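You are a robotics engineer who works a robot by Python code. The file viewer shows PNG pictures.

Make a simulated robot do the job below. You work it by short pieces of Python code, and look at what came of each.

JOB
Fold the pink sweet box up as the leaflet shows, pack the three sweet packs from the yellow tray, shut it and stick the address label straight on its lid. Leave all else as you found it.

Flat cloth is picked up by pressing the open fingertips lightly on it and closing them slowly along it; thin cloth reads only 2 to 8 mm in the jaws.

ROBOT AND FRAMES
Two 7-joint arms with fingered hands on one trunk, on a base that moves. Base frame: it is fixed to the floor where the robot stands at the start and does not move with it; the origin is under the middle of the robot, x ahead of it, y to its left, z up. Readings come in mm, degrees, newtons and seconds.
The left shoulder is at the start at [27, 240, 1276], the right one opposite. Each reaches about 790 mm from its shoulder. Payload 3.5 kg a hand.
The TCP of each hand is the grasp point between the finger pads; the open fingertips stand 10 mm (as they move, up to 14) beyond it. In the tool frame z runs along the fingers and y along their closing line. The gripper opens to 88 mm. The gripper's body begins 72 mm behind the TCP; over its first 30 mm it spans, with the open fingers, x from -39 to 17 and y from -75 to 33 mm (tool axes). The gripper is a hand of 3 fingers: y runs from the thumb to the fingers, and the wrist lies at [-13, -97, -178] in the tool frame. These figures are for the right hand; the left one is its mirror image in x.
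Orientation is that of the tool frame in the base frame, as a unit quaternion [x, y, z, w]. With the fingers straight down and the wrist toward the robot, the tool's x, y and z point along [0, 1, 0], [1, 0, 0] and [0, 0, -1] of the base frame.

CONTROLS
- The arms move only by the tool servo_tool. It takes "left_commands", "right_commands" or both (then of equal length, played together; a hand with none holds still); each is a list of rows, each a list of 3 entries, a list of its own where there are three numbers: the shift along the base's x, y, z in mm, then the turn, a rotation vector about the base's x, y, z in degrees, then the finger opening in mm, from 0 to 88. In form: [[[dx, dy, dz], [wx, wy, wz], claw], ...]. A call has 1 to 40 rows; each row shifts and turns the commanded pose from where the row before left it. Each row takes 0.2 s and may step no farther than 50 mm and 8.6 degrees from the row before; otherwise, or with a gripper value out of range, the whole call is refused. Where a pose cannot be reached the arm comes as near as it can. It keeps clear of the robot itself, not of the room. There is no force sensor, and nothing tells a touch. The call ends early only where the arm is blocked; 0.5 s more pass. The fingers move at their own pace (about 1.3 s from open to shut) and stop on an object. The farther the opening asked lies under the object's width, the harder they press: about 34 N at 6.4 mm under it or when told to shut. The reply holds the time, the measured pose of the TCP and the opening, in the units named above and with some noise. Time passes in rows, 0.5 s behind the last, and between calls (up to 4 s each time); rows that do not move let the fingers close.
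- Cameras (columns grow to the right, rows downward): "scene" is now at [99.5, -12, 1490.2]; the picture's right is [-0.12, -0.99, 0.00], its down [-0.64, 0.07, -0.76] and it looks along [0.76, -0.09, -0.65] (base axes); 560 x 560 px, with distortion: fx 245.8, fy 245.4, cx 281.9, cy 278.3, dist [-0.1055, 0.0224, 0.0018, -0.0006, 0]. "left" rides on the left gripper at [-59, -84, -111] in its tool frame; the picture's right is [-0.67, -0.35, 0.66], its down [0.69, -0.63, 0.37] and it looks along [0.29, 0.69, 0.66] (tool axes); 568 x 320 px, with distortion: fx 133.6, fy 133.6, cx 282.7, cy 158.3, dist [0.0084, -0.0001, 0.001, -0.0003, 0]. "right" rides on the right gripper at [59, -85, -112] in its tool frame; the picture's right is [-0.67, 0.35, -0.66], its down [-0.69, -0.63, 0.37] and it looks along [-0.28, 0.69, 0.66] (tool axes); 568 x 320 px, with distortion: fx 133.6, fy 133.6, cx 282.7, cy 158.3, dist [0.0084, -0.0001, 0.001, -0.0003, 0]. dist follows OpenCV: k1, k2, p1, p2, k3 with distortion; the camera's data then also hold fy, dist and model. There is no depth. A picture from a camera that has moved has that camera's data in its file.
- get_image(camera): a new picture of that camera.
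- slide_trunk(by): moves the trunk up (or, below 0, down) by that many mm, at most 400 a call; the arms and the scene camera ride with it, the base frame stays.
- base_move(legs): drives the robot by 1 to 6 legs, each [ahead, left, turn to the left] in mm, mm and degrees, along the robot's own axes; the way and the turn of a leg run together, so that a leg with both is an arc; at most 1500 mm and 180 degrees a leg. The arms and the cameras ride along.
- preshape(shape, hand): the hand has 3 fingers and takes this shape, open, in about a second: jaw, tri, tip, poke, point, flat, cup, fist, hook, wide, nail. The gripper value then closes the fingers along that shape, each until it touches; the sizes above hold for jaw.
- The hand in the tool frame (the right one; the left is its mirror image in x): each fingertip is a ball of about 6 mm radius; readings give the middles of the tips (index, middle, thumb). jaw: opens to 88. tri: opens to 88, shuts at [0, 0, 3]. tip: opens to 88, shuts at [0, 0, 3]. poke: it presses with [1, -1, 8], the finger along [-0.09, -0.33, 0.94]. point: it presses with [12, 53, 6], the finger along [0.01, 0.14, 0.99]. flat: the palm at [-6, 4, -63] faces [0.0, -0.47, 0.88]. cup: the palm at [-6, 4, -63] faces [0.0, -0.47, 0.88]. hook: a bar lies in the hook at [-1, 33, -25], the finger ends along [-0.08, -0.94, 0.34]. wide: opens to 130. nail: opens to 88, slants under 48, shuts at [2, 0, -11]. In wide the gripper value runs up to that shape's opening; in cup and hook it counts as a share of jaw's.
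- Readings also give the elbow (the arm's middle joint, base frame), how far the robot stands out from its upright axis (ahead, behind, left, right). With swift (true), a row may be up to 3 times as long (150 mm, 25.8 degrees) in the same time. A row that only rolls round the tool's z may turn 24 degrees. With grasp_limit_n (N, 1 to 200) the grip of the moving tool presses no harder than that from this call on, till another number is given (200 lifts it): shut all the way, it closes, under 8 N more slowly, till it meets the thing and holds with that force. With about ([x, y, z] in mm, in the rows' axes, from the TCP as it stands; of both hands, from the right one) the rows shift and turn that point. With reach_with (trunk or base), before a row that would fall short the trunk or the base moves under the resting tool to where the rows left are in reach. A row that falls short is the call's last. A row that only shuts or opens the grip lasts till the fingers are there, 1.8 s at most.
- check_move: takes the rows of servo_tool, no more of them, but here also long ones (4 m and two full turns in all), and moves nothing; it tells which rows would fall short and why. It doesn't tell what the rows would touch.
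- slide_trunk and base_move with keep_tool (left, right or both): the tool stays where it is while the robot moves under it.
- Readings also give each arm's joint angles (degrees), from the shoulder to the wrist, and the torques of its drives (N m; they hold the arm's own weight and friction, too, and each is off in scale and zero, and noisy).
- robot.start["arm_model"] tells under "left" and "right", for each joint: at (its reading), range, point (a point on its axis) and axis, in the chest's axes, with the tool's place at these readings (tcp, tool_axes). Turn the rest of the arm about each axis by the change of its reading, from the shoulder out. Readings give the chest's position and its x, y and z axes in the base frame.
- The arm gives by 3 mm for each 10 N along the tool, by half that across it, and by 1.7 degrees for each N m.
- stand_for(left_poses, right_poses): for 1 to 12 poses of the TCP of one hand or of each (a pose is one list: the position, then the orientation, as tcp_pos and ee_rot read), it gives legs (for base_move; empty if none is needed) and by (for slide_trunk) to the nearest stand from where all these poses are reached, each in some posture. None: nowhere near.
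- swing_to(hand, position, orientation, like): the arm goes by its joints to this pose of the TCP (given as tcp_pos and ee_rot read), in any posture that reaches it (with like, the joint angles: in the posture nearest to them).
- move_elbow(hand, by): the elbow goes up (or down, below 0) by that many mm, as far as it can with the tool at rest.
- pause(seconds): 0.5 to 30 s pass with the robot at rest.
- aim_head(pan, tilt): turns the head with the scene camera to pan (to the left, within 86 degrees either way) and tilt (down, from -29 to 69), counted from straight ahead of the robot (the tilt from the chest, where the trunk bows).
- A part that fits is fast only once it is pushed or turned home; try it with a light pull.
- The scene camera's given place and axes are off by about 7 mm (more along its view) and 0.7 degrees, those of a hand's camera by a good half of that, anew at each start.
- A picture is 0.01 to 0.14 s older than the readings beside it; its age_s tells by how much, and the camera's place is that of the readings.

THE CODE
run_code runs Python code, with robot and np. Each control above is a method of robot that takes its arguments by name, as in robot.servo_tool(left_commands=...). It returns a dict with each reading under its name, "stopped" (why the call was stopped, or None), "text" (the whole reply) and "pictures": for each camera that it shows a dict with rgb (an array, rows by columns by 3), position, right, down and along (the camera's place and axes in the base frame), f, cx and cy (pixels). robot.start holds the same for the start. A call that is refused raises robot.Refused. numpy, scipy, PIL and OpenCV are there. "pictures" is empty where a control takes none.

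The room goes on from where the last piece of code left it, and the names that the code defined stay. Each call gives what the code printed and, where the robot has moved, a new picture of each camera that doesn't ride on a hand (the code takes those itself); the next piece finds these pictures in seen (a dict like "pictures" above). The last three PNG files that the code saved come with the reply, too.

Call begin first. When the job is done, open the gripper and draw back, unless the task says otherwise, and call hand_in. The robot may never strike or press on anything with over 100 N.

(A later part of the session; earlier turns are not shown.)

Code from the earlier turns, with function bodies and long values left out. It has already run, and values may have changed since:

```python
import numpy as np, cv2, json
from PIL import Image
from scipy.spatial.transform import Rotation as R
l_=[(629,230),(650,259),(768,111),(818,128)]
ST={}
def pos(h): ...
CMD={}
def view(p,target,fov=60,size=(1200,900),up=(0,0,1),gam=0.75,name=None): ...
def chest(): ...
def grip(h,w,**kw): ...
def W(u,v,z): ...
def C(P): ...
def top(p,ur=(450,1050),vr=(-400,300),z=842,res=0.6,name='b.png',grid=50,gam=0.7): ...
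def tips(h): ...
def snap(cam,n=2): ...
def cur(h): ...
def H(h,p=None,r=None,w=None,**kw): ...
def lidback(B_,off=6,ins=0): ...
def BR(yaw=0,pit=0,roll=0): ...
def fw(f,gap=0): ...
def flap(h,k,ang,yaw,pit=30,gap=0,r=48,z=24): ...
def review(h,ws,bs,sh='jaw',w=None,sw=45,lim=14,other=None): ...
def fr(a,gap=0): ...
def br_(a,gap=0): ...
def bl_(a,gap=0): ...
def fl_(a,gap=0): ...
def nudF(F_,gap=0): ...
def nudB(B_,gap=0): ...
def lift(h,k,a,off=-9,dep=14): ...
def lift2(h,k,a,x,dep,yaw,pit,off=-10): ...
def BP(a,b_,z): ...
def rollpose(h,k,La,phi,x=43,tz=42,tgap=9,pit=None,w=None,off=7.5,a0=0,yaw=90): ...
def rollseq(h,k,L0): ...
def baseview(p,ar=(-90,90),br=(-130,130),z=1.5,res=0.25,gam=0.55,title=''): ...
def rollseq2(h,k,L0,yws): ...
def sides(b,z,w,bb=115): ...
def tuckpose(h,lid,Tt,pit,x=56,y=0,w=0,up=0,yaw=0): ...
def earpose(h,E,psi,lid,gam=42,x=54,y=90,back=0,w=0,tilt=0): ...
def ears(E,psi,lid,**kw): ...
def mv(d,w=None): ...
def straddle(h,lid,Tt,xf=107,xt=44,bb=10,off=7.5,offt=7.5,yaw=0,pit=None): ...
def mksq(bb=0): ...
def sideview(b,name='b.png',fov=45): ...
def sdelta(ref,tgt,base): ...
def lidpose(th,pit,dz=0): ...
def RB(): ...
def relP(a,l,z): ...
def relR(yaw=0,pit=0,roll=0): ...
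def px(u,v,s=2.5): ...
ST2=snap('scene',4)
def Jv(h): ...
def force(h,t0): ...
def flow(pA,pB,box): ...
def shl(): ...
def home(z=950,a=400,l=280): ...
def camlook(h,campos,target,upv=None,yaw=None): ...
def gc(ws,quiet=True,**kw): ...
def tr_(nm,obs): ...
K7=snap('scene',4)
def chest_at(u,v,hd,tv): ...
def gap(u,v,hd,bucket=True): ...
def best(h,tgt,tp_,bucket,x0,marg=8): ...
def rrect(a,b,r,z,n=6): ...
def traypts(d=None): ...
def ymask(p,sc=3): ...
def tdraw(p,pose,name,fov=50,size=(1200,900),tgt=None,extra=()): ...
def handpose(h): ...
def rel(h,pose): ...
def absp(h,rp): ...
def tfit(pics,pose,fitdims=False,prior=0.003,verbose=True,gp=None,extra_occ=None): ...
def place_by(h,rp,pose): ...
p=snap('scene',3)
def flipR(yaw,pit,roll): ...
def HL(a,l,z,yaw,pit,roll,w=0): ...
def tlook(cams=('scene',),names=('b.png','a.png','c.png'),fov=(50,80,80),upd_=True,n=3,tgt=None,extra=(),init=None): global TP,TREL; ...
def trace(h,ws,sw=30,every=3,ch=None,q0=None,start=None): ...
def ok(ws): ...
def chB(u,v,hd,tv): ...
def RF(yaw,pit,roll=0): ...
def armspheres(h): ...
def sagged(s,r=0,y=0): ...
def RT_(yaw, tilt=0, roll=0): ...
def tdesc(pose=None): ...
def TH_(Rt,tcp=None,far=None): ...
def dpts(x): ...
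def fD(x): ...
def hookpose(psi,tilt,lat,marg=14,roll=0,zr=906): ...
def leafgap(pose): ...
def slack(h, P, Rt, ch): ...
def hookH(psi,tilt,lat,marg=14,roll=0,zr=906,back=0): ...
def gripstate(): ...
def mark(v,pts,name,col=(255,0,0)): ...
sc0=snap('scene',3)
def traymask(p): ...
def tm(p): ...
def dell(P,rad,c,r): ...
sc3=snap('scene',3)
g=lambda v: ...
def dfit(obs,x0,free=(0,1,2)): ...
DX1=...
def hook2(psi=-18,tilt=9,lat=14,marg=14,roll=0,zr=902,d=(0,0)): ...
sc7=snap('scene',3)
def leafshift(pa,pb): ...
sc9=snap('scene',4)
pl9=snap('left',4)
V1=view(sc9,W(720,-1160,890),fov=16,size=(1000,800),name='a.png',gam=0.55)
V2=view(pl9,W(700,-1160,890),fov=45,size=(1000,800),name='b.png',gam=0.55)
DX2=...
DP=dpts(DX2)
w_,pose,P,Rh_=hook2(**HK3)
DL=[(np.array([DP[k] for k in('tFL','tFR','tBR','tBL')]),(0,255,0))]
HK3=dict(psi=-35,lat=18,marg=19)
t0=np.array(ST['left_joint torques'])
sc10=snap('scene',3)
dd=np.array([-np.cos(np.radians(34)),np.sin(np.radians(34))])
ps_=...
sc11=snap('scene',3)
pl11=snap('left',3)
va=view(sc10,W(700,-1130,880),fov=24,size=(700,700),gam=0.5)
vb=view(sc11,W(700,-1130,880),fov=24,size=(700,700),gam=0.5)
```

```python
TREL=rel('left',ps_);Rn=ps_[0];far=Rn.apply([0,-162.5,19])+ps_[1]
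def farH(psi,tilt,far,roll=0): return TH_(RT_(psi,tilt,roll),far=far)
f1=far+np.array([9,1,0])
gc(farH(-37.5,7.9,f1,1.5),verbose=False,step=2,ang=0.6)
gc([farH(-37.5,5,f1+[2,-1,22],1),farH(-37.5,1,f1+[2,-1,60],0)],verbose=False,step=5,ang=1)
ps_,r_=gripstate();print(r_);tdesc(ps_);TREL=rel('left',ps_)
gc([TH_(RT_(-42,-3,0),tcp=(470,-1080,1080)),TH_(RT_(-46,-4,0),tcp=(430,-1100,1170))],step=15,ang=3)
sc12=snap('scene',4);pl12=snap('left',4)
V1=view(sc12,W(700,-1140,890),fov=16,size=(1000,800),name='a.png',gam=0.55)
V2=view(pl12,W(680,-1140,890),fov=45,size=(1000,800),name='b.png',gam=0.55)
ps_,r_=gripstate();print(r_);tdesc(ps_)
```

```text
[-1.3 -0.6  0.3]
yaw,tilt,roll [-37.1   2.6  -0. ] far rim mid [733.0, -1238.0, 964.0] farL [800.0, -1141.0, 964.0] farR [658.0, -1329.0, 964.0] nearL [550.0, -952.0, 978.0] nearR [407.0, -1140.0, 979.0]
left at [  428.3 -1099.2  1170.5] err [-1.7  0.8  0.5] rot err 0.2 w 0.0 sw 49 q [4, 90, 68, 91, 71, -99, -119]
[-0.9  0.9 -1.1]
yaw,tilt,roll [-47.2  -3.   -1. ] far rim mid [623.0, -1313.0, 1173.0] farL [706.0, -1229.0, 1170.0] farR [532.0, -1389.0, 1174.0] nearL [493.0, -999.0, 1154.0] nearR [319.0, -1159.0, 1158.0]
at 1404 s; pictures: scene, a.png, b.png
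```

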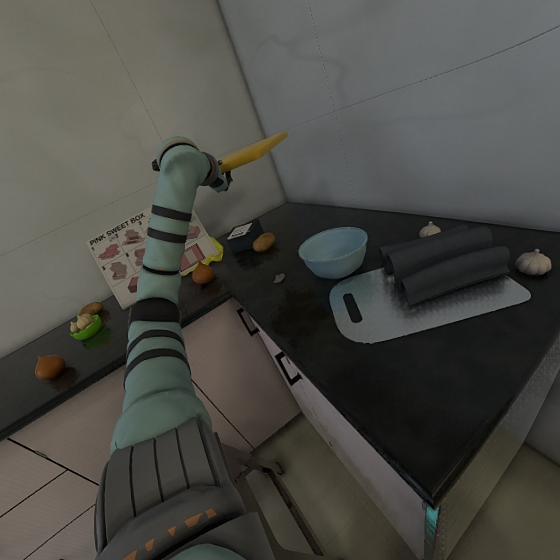

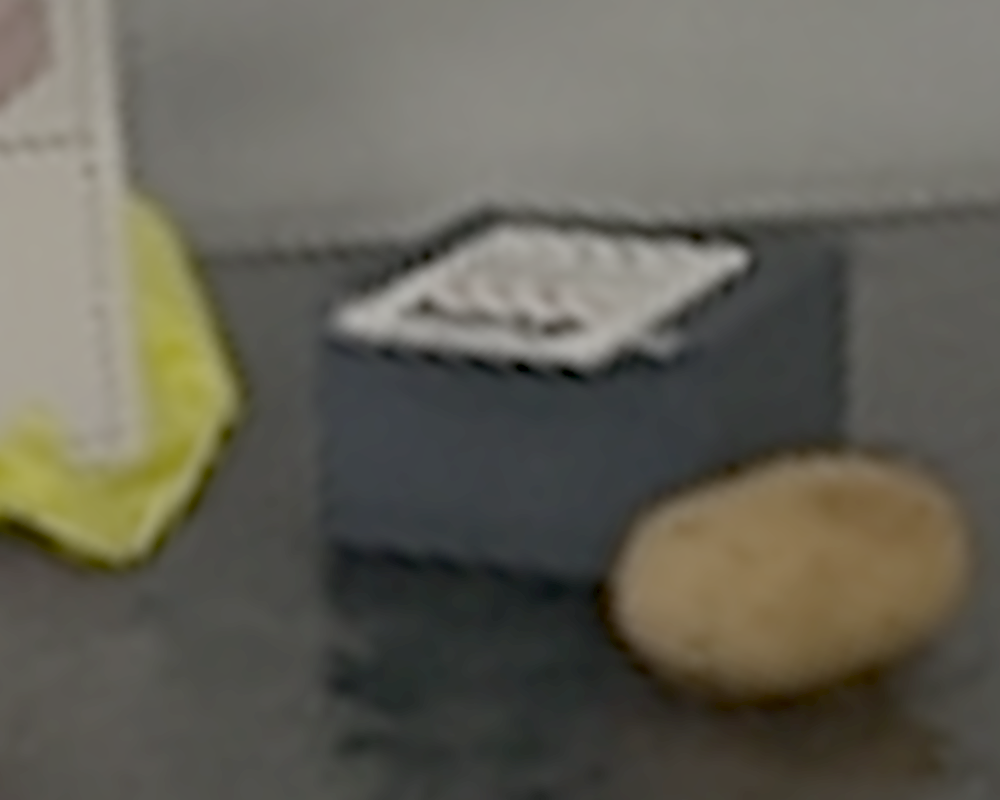

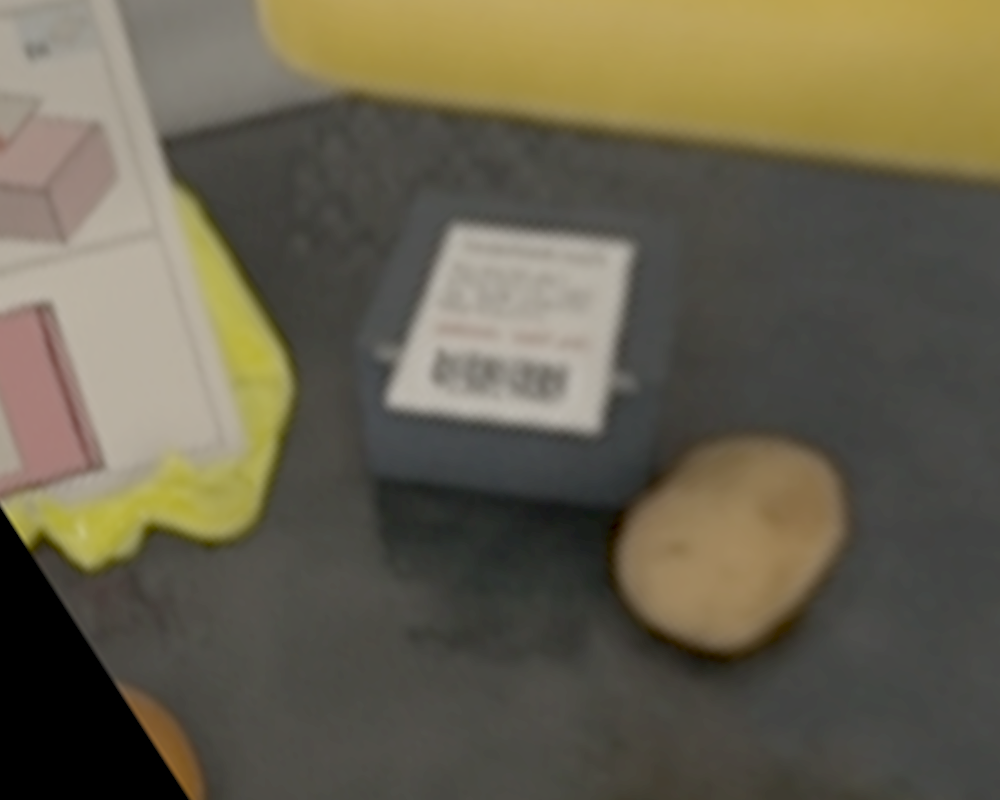

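```python
DX3=dfit([(V1,dict(tBL=(485,207),tBR=(845,243),FL=(327,324),FR=(592,364),bFL=(330,540),BL=(505,225),BR=(755,255))),(V2,dict(BL=(452,223),BR=(637,242),FL=(384,404),FR=(602,433),bFL=(372,473)))],DX2)
DP=dpts(DX3);print({k:v.round() for k,v in DP.items()})
a=top(pl9,(520,900),(-1260,-880),z=868,res=0.55,name=None);b=top(pl12,(520,900),(-1260,-880),z=868,res=0.55,name=None)
Image.fromarray(np.hstack([a,b])).save('a.png')
va=view(sc9,W(740,-1000,900),fov=18,size=(700,700),gam=0.6);vb=view(sc12,W(740,-1000,900),fov=18,size=(700,700),gam=0.6)
Image.fromarray(np.hstack([va['rgb'],vb['rgb']])).save('b.png')
print(leafshift(sc7,sc12),leafshift(sc0,sc12))
ch=chest()
D_=DP;fc=(D_['FL']+D_['FR'])/2;ax=(D_['BL']-D_['FL']);ax[2]=0;ax/=np.linalg.norm(ax);lf=np.array([-ax[1],ax[0],0])
for pit in (90,98,105):
  for yw in (-30,-37):
    for off in (0,15,25):
        tg=fc+12*ax+off*lf
        s_,q_=slack('left',W(*tg),RF(yw,pit),ch);print(pit,yw,off,tg.round(),round(s_),q_.round())
```

```text
[  668.7 -1136.1   -40.3   103.7   117.5   923.3   -32.9   112.4    78.4     2.1] res mm [-0.4, 0.1, 2.2, 2.0, 1.0, 2.5, 2.3, 1.4, -0.9, 0.4, 1.1, 1.3, 1.1, 1.1, -1.0, 1.8, -3.1, 1.8, 0.1, -1.0, -2.0, -1.7, -0.8, -1.2]
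{'tBL': array([  786., -1158.,   923.]), 'tBR': array([  710., -1248.,   923.]), 'tFL': array([  707., -1091.,   923.]), 'tFR': array([  631., -1181.,   923.]), 'bFL': array([  707., -1091.,   850.]), 'bFR': array([  631., -1181.,   850.]), 'bBL': array([  786., -1158.,   850.]), 'BL': array([  755., -1158.,   924.]), 'BR': array([  704., -1218.,   924.]), 'FL': array([  669., -1085.,   922.]), 'FR': array([  618., -1145.,   922.])}
[-0.1  0.1] [-7.5  1.5]
90 -30 0 [  653. -1123.   922.] -17 [  78.   92.  -75.   11.  125.  -46. -168.]
90 -30 15 [  663. -1111.   922.] -21 [  74.   93.  -70.   12.  125.  -46. -170.]
90 -30 25 [  669. -1104.   922.] -25 [  69.   93.  -56.   12.  117.  -47. -170.]
90 -37 0 [  653. -1123.   922.] -23 [  48.   92.   -5.   22.   90.  -53. -170.]
90 -37 15 [  663. -1111.   922.] -29 [  40.   92.    4.   24.   90.  -54. -170.]
90 -37 25 [  669. -1104.   922.] -33 [  35.   92.   10.   25.   89.  -55. -170.]
98 -30 0 [  653. -1123.   922.] -4 [  69.   90.  -58.   12.  113.  -35. -170.]
98 -30 15 [  663. -1111.   922.] -9 [  61.   91.  -37.   13.  100.  -36. -170.]
98 -30 25 [  669. -1104.   922.] -12 [  56.   91.  -27.   15.   96.  -37. -170.]
98 -37 0 [  653. -1123.   922.] -13 [  37.   91.   -1.   27.   90.  -40. -170.]
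98 -37 15 [  663. -1111.   922.] -20 [  29.   91.    7.   29.   90.  -41. -170.]
98 -37 25 [  669. -1104.   922.] -25 [  24.   91.   12.   30.   89.  -41. -170.]
105 -30 0 [  653. -1123.   922.] 3 [  62.   89.  -46.   13.  101.  -25. -170.]
105 -30 15 [  663. -1111.   922.] -1 [  55.   89.  -33.   15.   95.  -26. -170.]
105 -30 25 [  669. -1104.   922.] -5 [  50.   90.  -26.   17.   94.  -26. -170.]
105 -37 0 [  653. -1123.   922.] -8 [  31.   91.   -4.   29.   90.  -28. -170.]
105 -37 15 [  663. -1111.   922.] -15 [  23.   91.    4.   31.   90.  -28. -170.]
105 -37 25 [  669. -1104.   922.] -20 [  18.   91.    9.   33.   90.  -28. -170.]
at 1404 s; pictures: a.png, b.png
```

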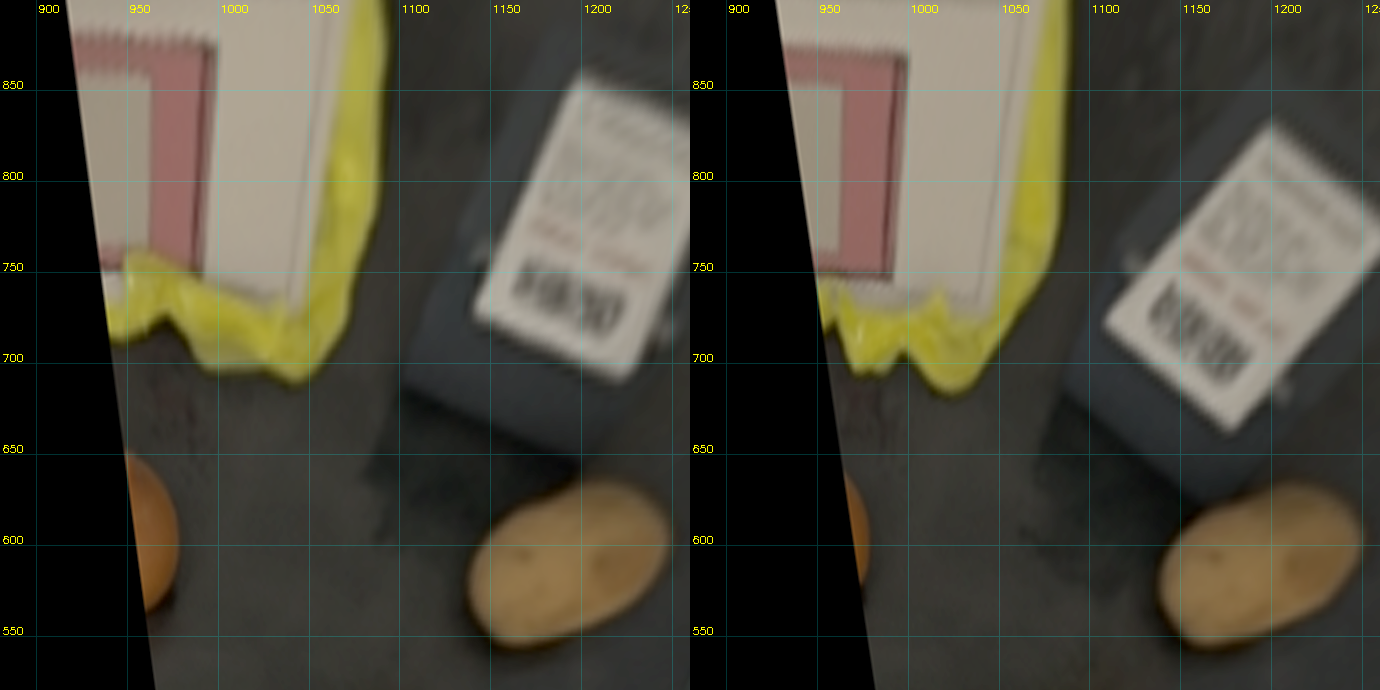

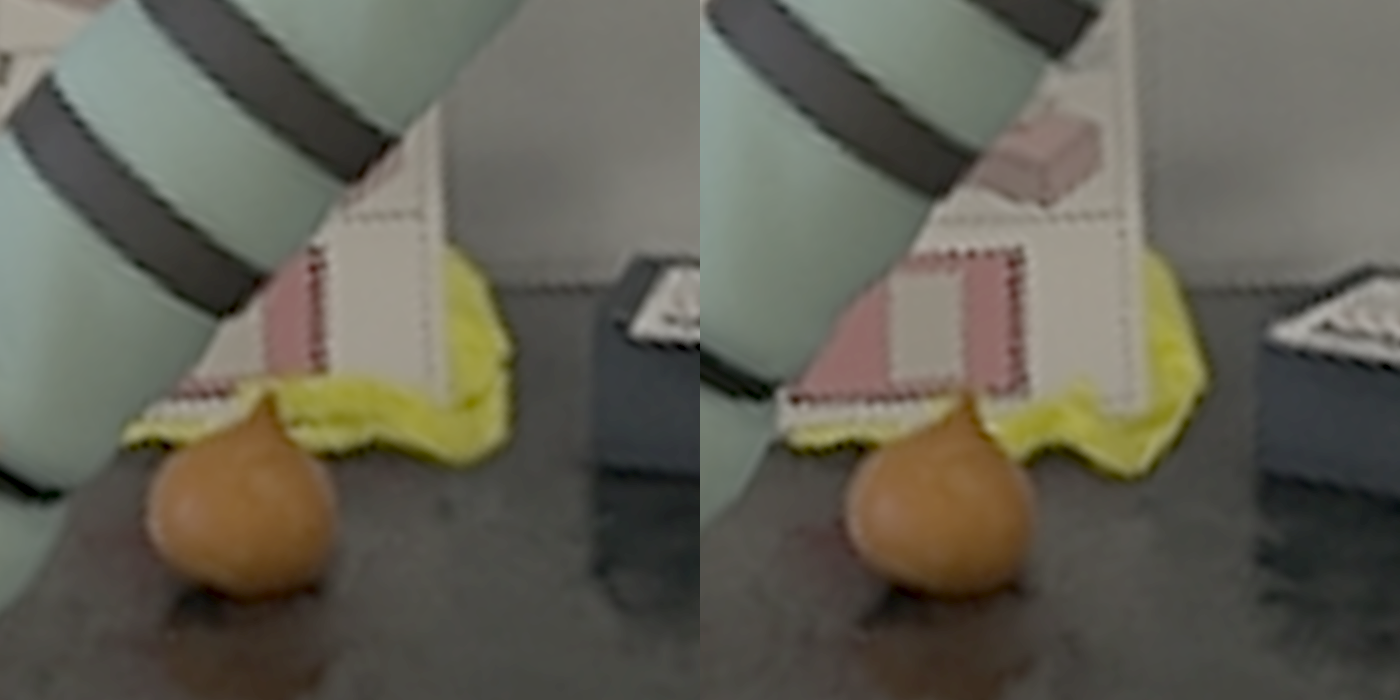

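```python
a=top(sc3,(380,860),(-1000,-420),z=850,res=0.7,name=None);b=top(K7,(380,860),(-1000,-420),z=850,res=0.7,name=None)
Image.fromarray(np.hstack([a,b])).save('a.png')
top(ST2,(380,860),(-1000,-420),z=850,res=0.6,name='b.png')
ps_,r_=gripstate();TREL=rel('left',ps_)
print(ok([TH_(RT_(-25,-2,0),tcp=(440,-950,1150)),TH_(RT_(0,0,0),tcp=(390,-760,1080)),TH_(RT_(3,0,0),tcp=(400,-735,960)),TH_(RT_(3,0,0),tcp=(412,-735,868))]))
```

```text
OK
at 1404 s; pictures: scene, a.png, b.png
```

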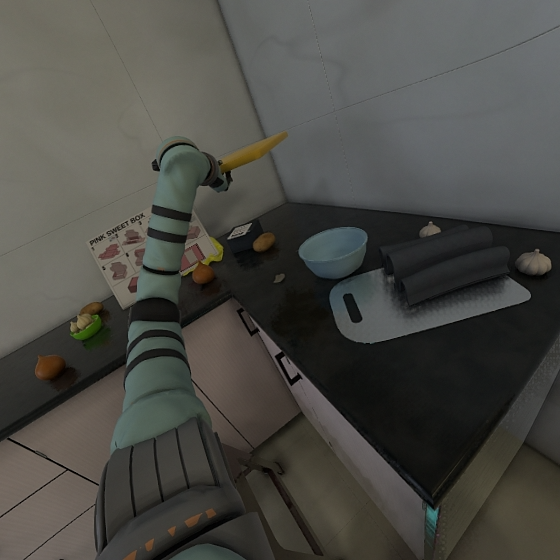

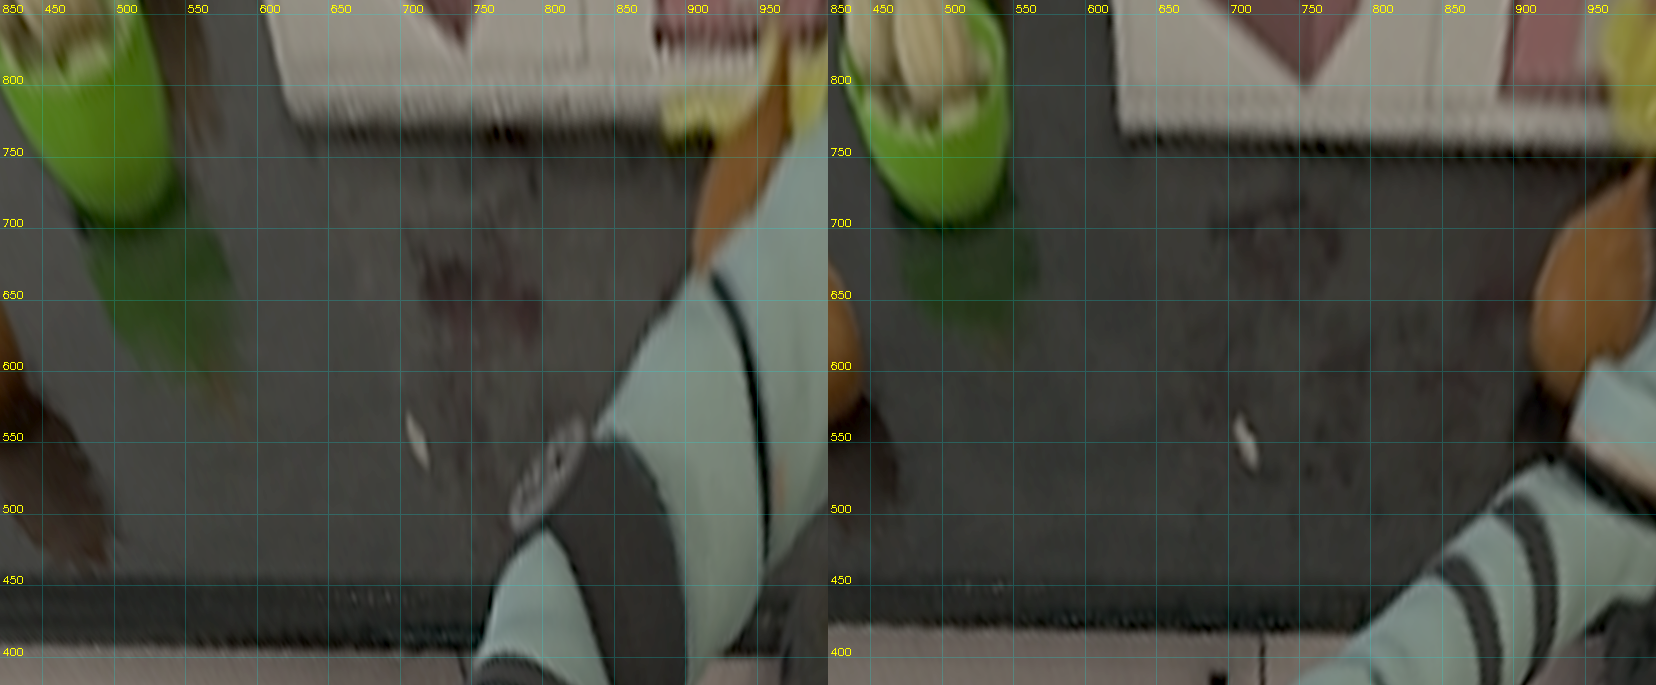

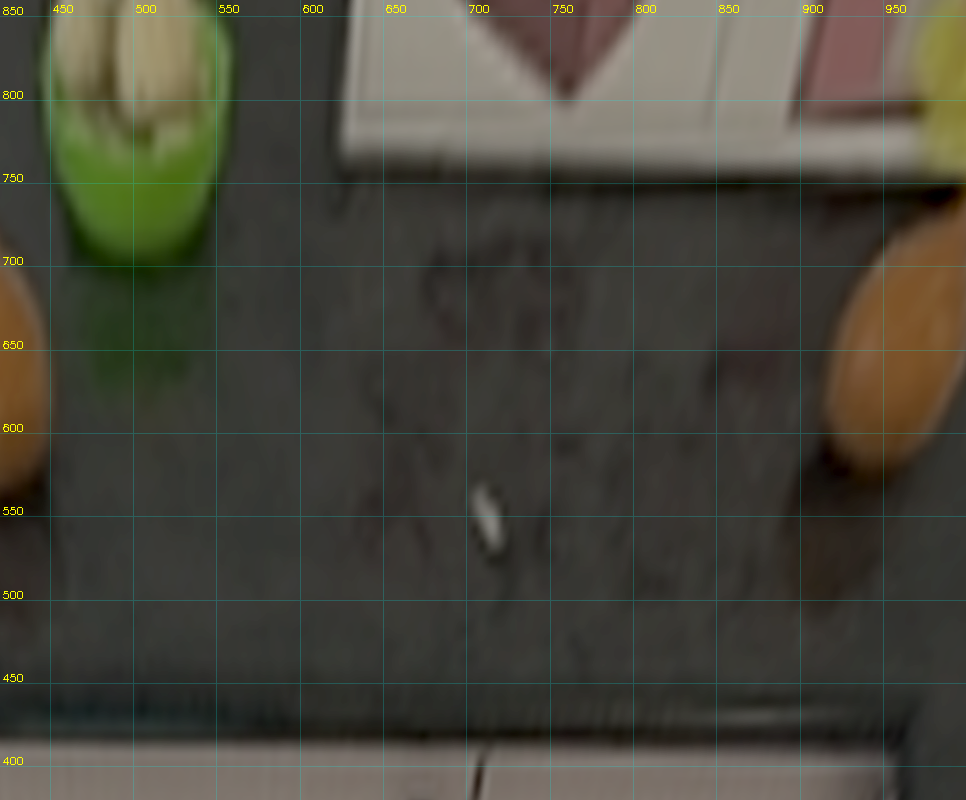

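```python
gc([TH_(RT_(-25,-2,0),tcp=(440,-950,1150)),TH_(RT_(0,0,0),tcp=(390,-760,1080)),TH_(RT_(0,0,0),tcp=(400,-725,960))],step=20,ang=4)
print(C(ST['left_elbow']))
ps=tlook(('scene','left'),fov=(55,110,80),upd_=True);tdesc()
```

```text
left at [ 399.4 -724.3  961.2] err [-0.6  0.7  1.2] rot err 0.2 w 0.0 sw 51 q [-29, 31, 88, 138, 58, -120, -91]
[ 113.9 -556.7  827.5]
tray t [ 528.4 -718.   963.2] euler ZYX [ -88.8    0.3 -179.8] res 0.37 n [82, 89] 
sag [-16.1   6.4  -2.4] tips in tray [[-2.1, 126.8, 4.4], [13.7, 125.7, 5.2], [4.0, 129.3, -6.2]] zmin 943
yaw,tilt,roll [ 1.2 -0.2  0.3] far rim mid [691.0, -714.0, 945.0] farL [683.0, -597.0, 945.0] farR [688.0, -833.0, 944.0] nearL [369.0, -603.0, 944.0] nearR [374.0, -839.0, 943.0]
at 1410 s; pictures: scene, b.png, a.png
```

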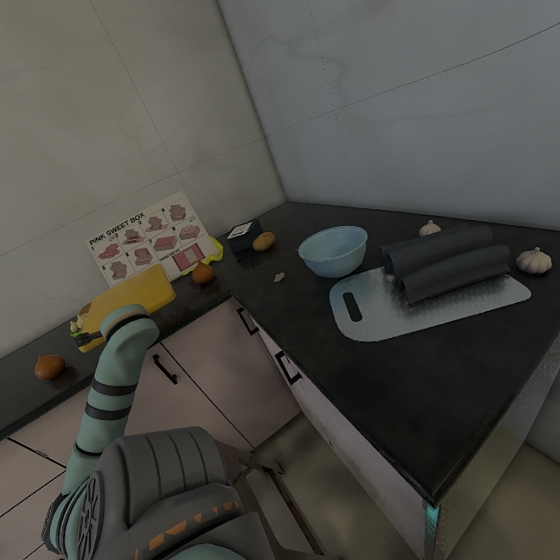

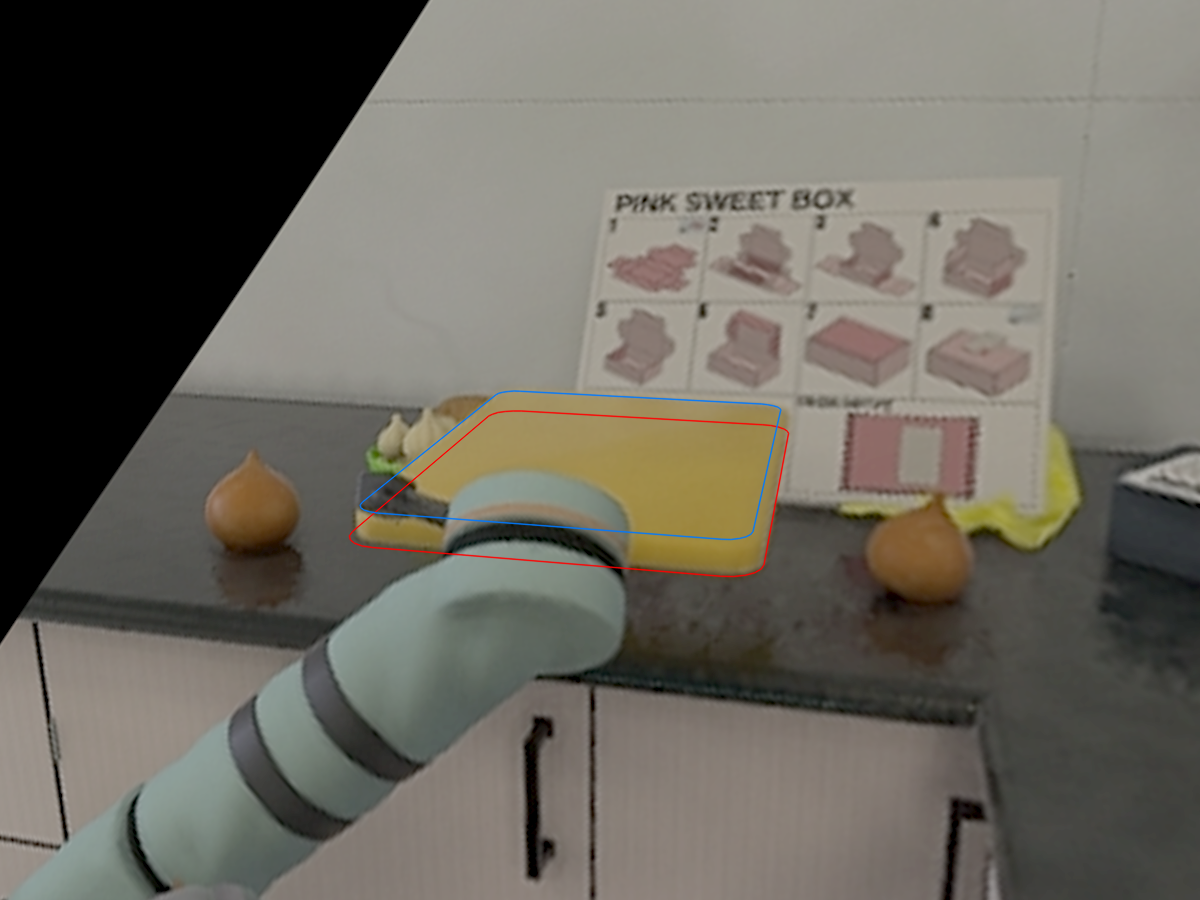

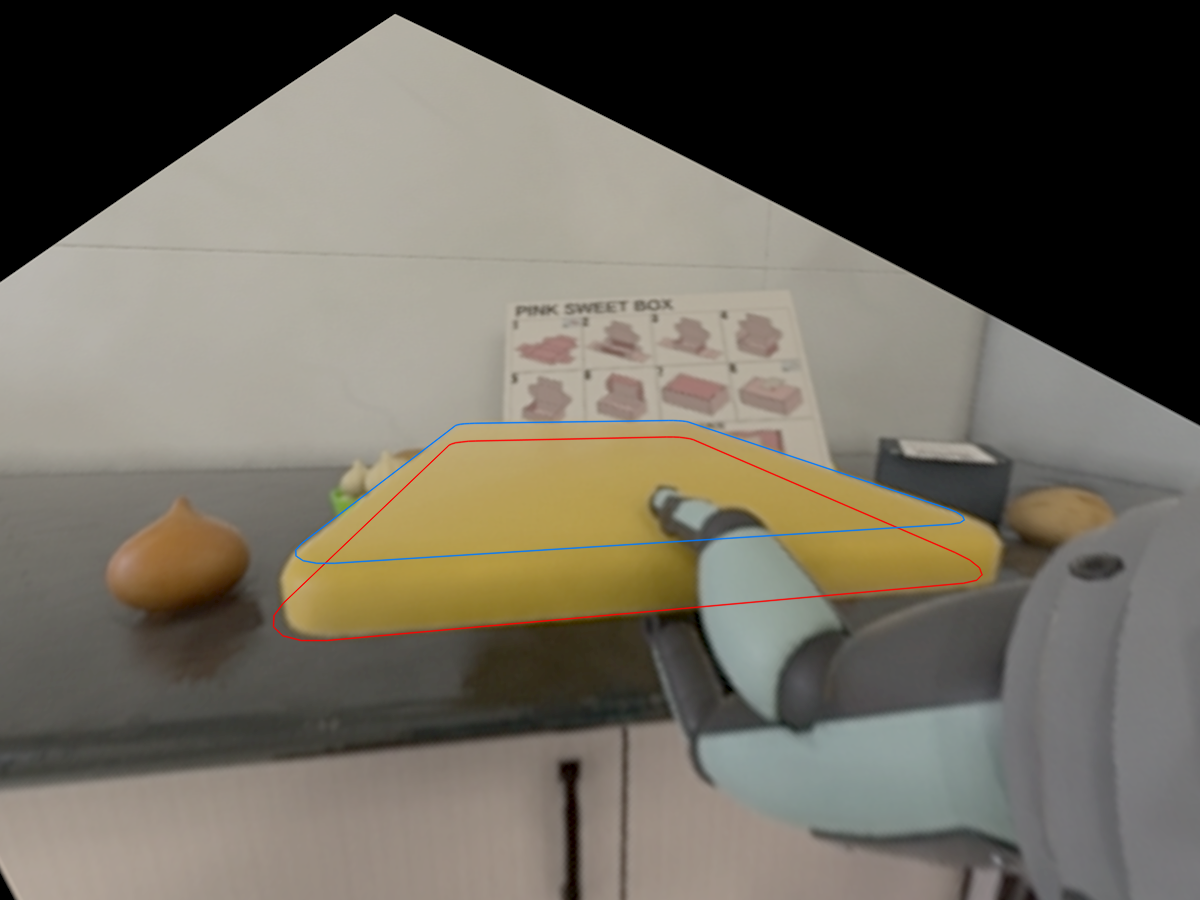

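```python
gc([TH_(RT_(0,0.5,0),tcp=(414,-725,900)),TH_(RT_(0,0.5,0),tcp=(414,-725,878))],step=10)
ps_,r_=gripstate();print(r_);tdesc(ps_)
t0=np.array(ST['left_joint torques'])
for z in (873,870,867.5,865.5):
    gc([TH_(RT_(0,0.3,0),tcp=(414,-725,z))],step=2,verbose=False)
    ps_,r_=gripstate();print(z,r_,force('left',t0).round(1),(C(pos('left'))-cur('left')).round(1));tdesc(ps_)
```

```text
left at [ 413.1 -725.2  879.7] err [-0.9 -0.2  1.7] rot err 0.4 w 0.1 sw 54 q [-28, 22, 75, 135, 39, -100, -97]
[-1.   0.1  1.5]
yaw,tilt,roll [0.3 2.1 1.4] far rim mid [696.0, -727.0, 855.0] farL [690.0, -609.0, 858.0] farR [691.0, -845.0, 852.0] nearL [377.0, -610.0, 870.0] nearR [378.0, -846.0, 864.0]
873 [-0.6 -0.1  1.7] [ 1.2 -0.6 -0.2] [-0.8  0.2  0.5]
yaw,tilt,roll [0.6 1.  1.6] far rim mid [699.0, -724.0, 856.0] farL [692.0, -606.0, 860.0] farR [694.0, -842.0, 853.0] nearL [378.0, -609.0, 866.0] nearR [380.0, -845.0, 859.0]
870 [-0.8  0.1  1.4] [ 0.   0.2 -1. ] [-1.7  0.9  1.9]
yaw,tilt,roll [0.2 1.2 1.3] far rim mid [698.0, -724.0, 853.0] farL [692.0, -606.0, 856.0] farR [693.0, -842.0, 850.0] nearL [378.0, -607.0, 862.0] nearR [379.0, -843.0, 857.0]
867.5 [-0.2  0.1  0.8] [-1.1 -0.5 -0.7] [-0.8  0.5 -0.1]
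yaw,tilt,roll [0.1 0.7 0.8] far rim mid [700.0, -724.0, 852.0] farL [694.0, -606.0, 853.0] farR [694.0, -842.0, 850.0] nearL [380.0, -607.0, 857.0] nearR [380.0, -843.0, 854.0]
865.5 [-0.3  0.4  0.3] [-1.2 -0.2 -1.3] [-1.4  1.2  0.6]
yaw,tilt,roll [-0.2  0.5  0.4] far rim mid [699.0, -726.0, 850.0] farL [694.0, -607.0, 850.0] farR [694.0, -843.0, 849.0] nearL [380.0, -606.0, 853.0] nearR [380.0, -842.0, 852.0]
at 1415 s; pictures: scene
```

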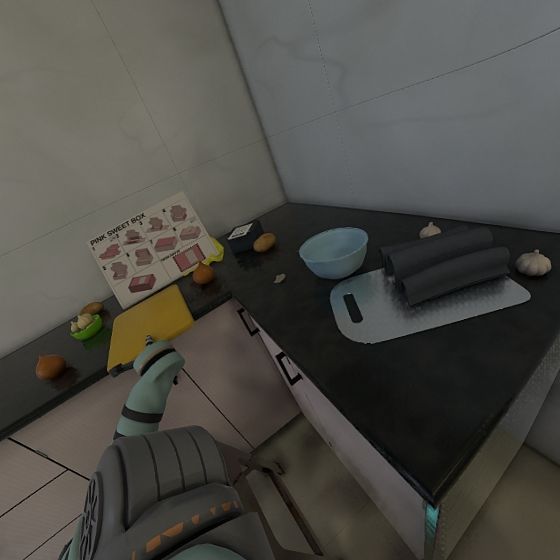

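```python
gc([TH_(RT_(0,0,0),tcp=(414,-725,863.5))],step=2)
TPARK=gripstate()[0];tdesc(TPARK);GPARK=(cur('left').copy(),CMD['left'][1]);print(GPARK[0],tips('left').round(1))
for w in (8,16,30,50): grip('left',w)
print(tips('left').round(1))
p=cur('left');gc([H('left',p+[0,0,-4]),H('left',p+[-60,-15,-4])],step=10)
s_=snap('scene',3);l_=snap('left',3)
view(s_,W(540,-730,860),fov=50,name='a.png',gam=0.6);view(l_,W(500,-730,860),fov=110,name='b.png',gam=0.6)
print(C(ST['left_elbow']))
```

```text
left at [ 413.5 -723.7  864.4] err [-0.5  1.3  0.9] rot err 0.1 w 0.0 sw 53 q [-27, 19, 72, 134, 33, -95, -98]
yaw,tilt,roll [-0.3  0.3 -0.3] far rim mid [701.0, -724.0, 850.0] farL [696.0, -606.0, 850.0] farR [695.0, -842.0, 851.0] nearL [382.0, -604.0, 851.0] nearR [381.0, -840.0, 852.0]
[ 414.  -725.   863.5] [[ 415.8 -718.   861.5]
 [ 417.2 -732.1  861. ]
 [ 413.3 -724.   872. ]]
[[ 424.4 -715.4  834.9]
 [ 426.1 -730.7  835.6]
 [ 408.5 -723.3  894.4]]
left hand would fall short: row 2 (row 2: joint 4 at its end (1 is at the shoulder); short by 8.0 mm and 0.0 degrees; another posture of the arm reaches the last pose; with reach_with the robot looks for a place from which the rows are in reach)
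left fingertips at the last pose, as now bent (base frame): [[252.0, -778.0, 831.0], [251.0, -793.0, 831.0], [234.0, -784.0, 891.0]]
Traceback (most recent call last):
  File "code268", line 5, in <module>
    p=cur('left');gc([H('left',p+[0,0,-4]),H('left',p+[-60,-15,-4])],step=10)
                  ~~^^^^^^^^^^^^^^^^^^^^^^^^^^^^^^^^^^^^^^^^^^^^^^^^^^^^^^^^^
  File "code197", line 10, in gc
    print(r['text']);raise RuntimeError('check failed, not moved')
                     ^^^^^^^^^^^^^^^^^^^^^^^^^^^^^^^^^^^^^^^^^^^^^
RuntimeError: check failed, not moved
at 1420 s; pictures: scene
```

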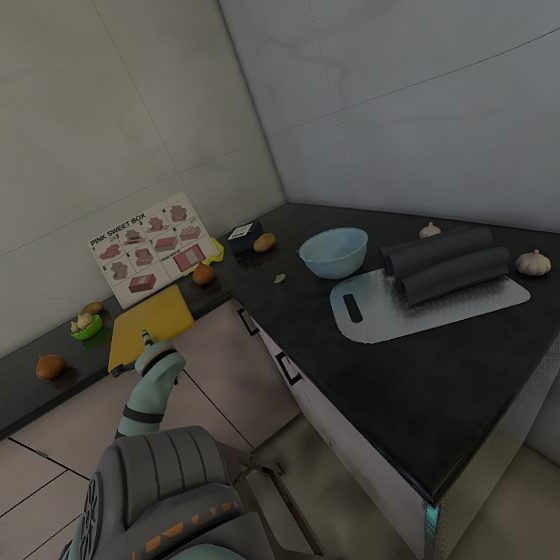

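```python
p=cur('left');r0=CMD['left'][1];Zr=lambda a:R.from_euler('z',a,degrees=True)
ws=[H('left',p+[0,0,-4]),H('left',p+[-30,18,-4],Zr(-9)*r0),H('left',p+[-62,42,-4],Zr(-18)*r0),H('left',p+[-66,45,70],Zr(-18)*r0),H('left',(400,-800,1010),Zr(-18)*r0)]
print(ok(ws))
gc(ws[:3],step=10,ang=3)
print(tips('left').round())
gc(ws[3:],step=20)
s_=snap('scene',3);l_=snap('left',3)
view(s_,W(540,-730,860),fov=50,name='a.png',gam=0.6);view(l_,W(700,-850,900),fov=110,name='b.png',gam=0.6)
print(C(ST['left_elbow']))
```

```text
OK
left at [ 350.3 -682.   861. ] err [-1.7  1.   1.5] rot err 0.2 w 47.7 sw 73 q [-50, -2, 70, 142, 38, -53, -119]
[[ 363. -679.  832.]
 [ 360. -694.  833.]
 [ 345. -681.  891.]]
left at [ 400.5 -800.8 1010. ] err [ 0.5 -0.8  0. ] rot err 0.2 w 47.7 sw 72 q [-51, 39, 91, 136, 67, -94, -92]
[ 123.9 -514.6  944. ]
at 1426 s; pictures: scene, a.png, b.png
```

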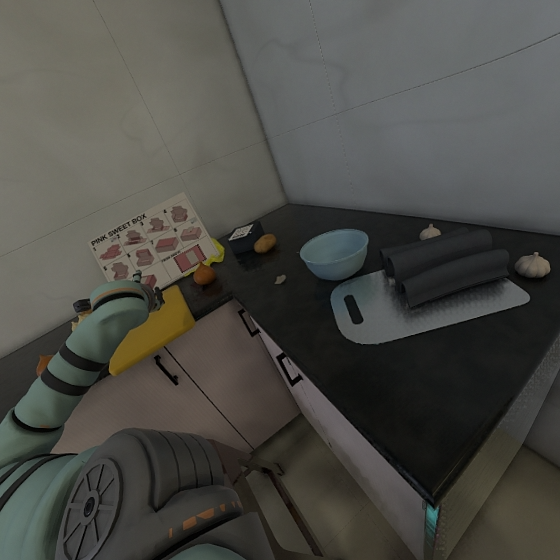

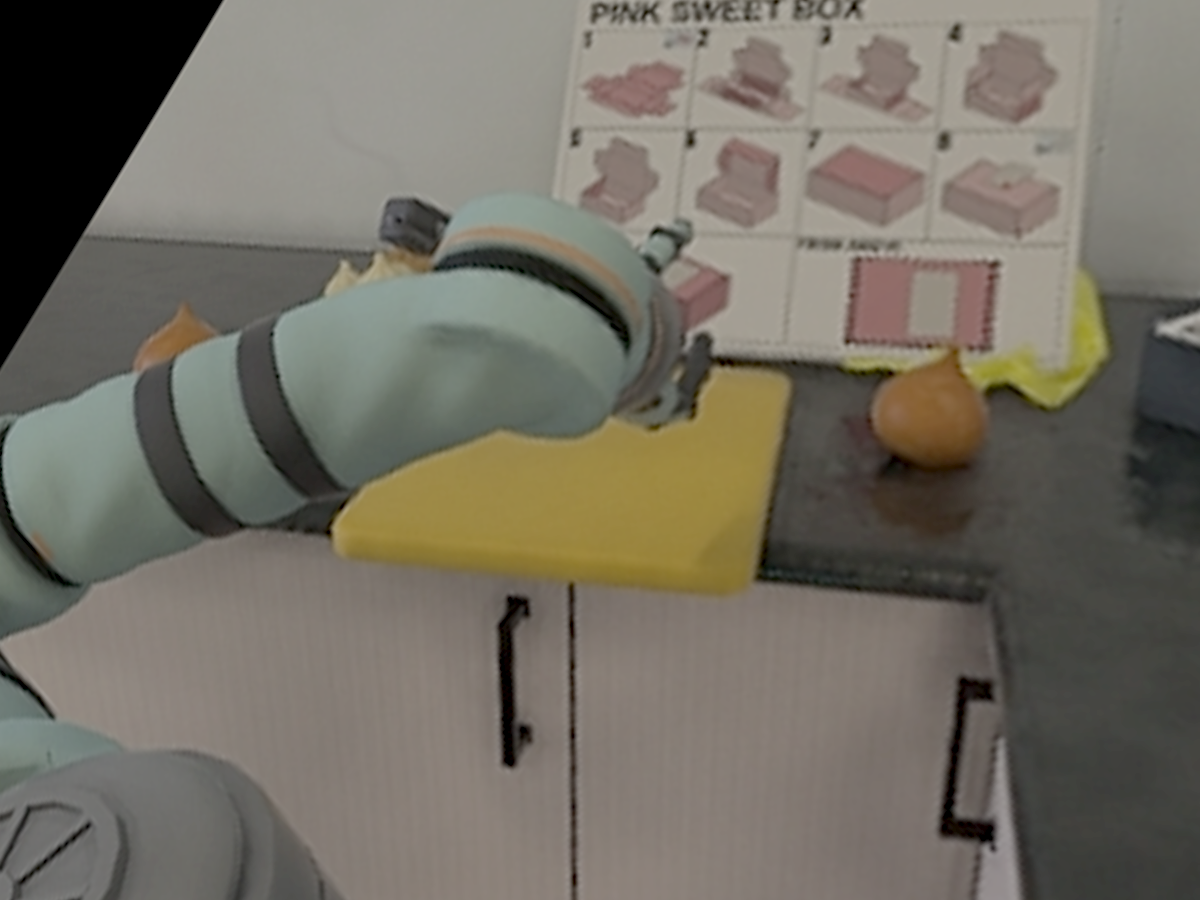

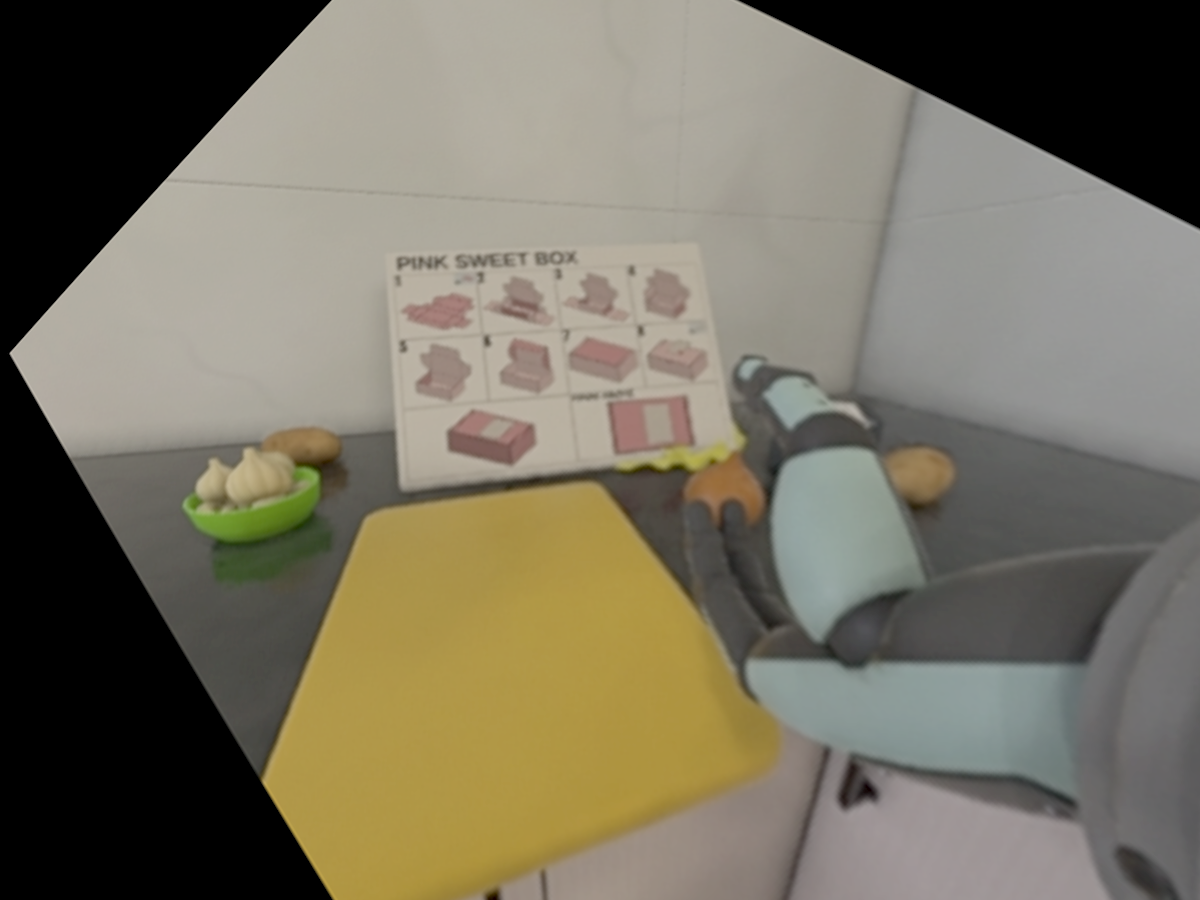

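```python
gc([H('left',(560,-860,1020),RF(-8,85),30),H('left',(690,-960,990),RF(-8,80),30)],step=20)
LF1=snap('left',4);print(C(LF1['position']))
gc([H('left',(690,-900,1000),RF(0,80),30),H('left',(720,-790,970),RF(5,80),30)],step=20)
LF2=snap('left',4);print(C(LF2['position']))
VA=view(LF1,W(790,-940,910),fov=55,name='a.png',gam=0.7)
VB=view(LF2,W(795,-735,915),fov=55,name='b.png',gam=0.7)
view(LF1,W(815,-990,990),fov=50,name='c.png',gam=0.7)
```

```text
left hand would fall short: row 2 (row 2: the arm is stretched; short by 50.0 mm and 1.0 degrees; no clear posture reaches the last pose from here; it does with the base 71.0 mm ahead and 71.0 to the left; with reach_with the robot looks for a place from which the rows are in reach)
left fingertips at the last pose, as now bent (base frame): [[539.0, -1045.0, 960.0], [534.0, -1059.0, 960.0], [548.0, -1053.0, 1021.0]]
Traceback (most recent call last):
  File "code270", line 1, in <module>
    gc([H('left',(560,-860,1020),RF(-8,85),30),H('left',(690,-960,990),RF(-8,80),30)],step=20)
    ~~^^^^^^^^^^^^^^^^^^^^^^^^^^^^^^^^^^^^^^^^^^^^^^^^^^^^^^^^^^^^^^^^^^^^^^^^^^^^^^^^^^^^^^^^
  File "code197", line 10, in gc
    print(r['text']);raise RuntimeError('check failed, not moved')
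                     ^^^^^^^^^^^^^^^^^^^^^^^^^^^^^^^^^^^^^^^^^^^^^
RuntimeError: check failed, not moved
at 1426 s; pictures: scene
```

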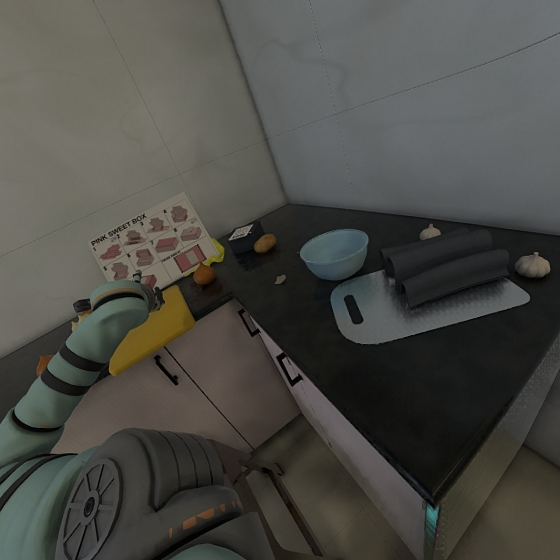

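```python
shl();ch=chest();print(C(ch[0]))
print(slack('left',W(690,-960,990),RF(-8,80),ch))
pre=[H('left',(500,-1000,1000),RF(-25,100),30),H('left',(600,-1090,925),RF(-28,102),30)]
for pit,yw in ((98,-28),(104,-28),(104,-22),(110,-25),(116,-25)):
    print(pit,yw,round(slack('left',W(652,-1124,922),RF(yw,pit),ch)[0]),ok(pre+[H('left',(652,-1124,922),RF(yw,pit),30)]))
```

```text
travel [-76.0, 379.0] chest [ 80.   1. 982.] shoulders [[116.0, 240.0, 969.0], [116.0, -238.0, 969.0]] bow 21.5 out [495.0, 265.0, 718.0, 578.0]
[-297.1 -729.9  981.7]
(np.float64(-40.214371043769795), array([  89.1,   93.4,   78.5,   11.3,  -35.1,  -75.3, -156.6]))
98 -28 -7 left hand would fall short: row 3 (row 3: the arm is stretched; short by 6.0 mm and 0.0 degrees; no clear posture reaches the last
104 -28 0 OK
104 -22 -2 OK
110 -25 3 OK
116 -25 4 OK
at 1426 s; pictures: scene
```

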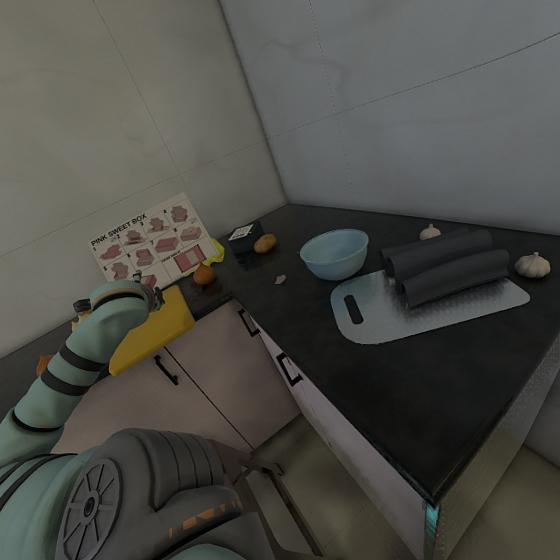

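```python
gc([H('left',(560,-870,1020),RF(-8,95),30),H('left',(670,-990,1000),RF(-12,98),30)],step=20)
LF1=snap('left',4);print(C(LF1['position']))
gc([H('left',(680,-900,1000),RF(-5,98),30),H('left',(700,-800,960),RF(0,96),30)],step=20)
LF2=snap('left',4);print(C(LF2['position']))
VA=view(LF1,W(790,-940,910),fov=50,name='a.png',gam=0.7)
VB=view(LF2,W(795,-735,915),fov=55,name='b.png',gam=0.7)
view(LF1,W(815,-990,990),fov=50,name='c.png',gam=0.7)
```

```text
left at [ 672.4 -988.9  999.9] err [ 2.4  1.1 -0.1] rot err 0.2 w 28.3 sw 130 q [-40, 111, 26, 26, 113, -40, -136]
[ 558.4 -898.2 1074.8]
left at [ 698.1 -798.6  961.8] err [-1.9  1.4  1.8] rot err 0.1 w 28.3 sw 85 q [-39, 85, 65, 38, 71, -53, -131]
[ 570.  -733.4 1039.4]
at 1434 s; pictures: scene, a.png, b.png, c.png
```

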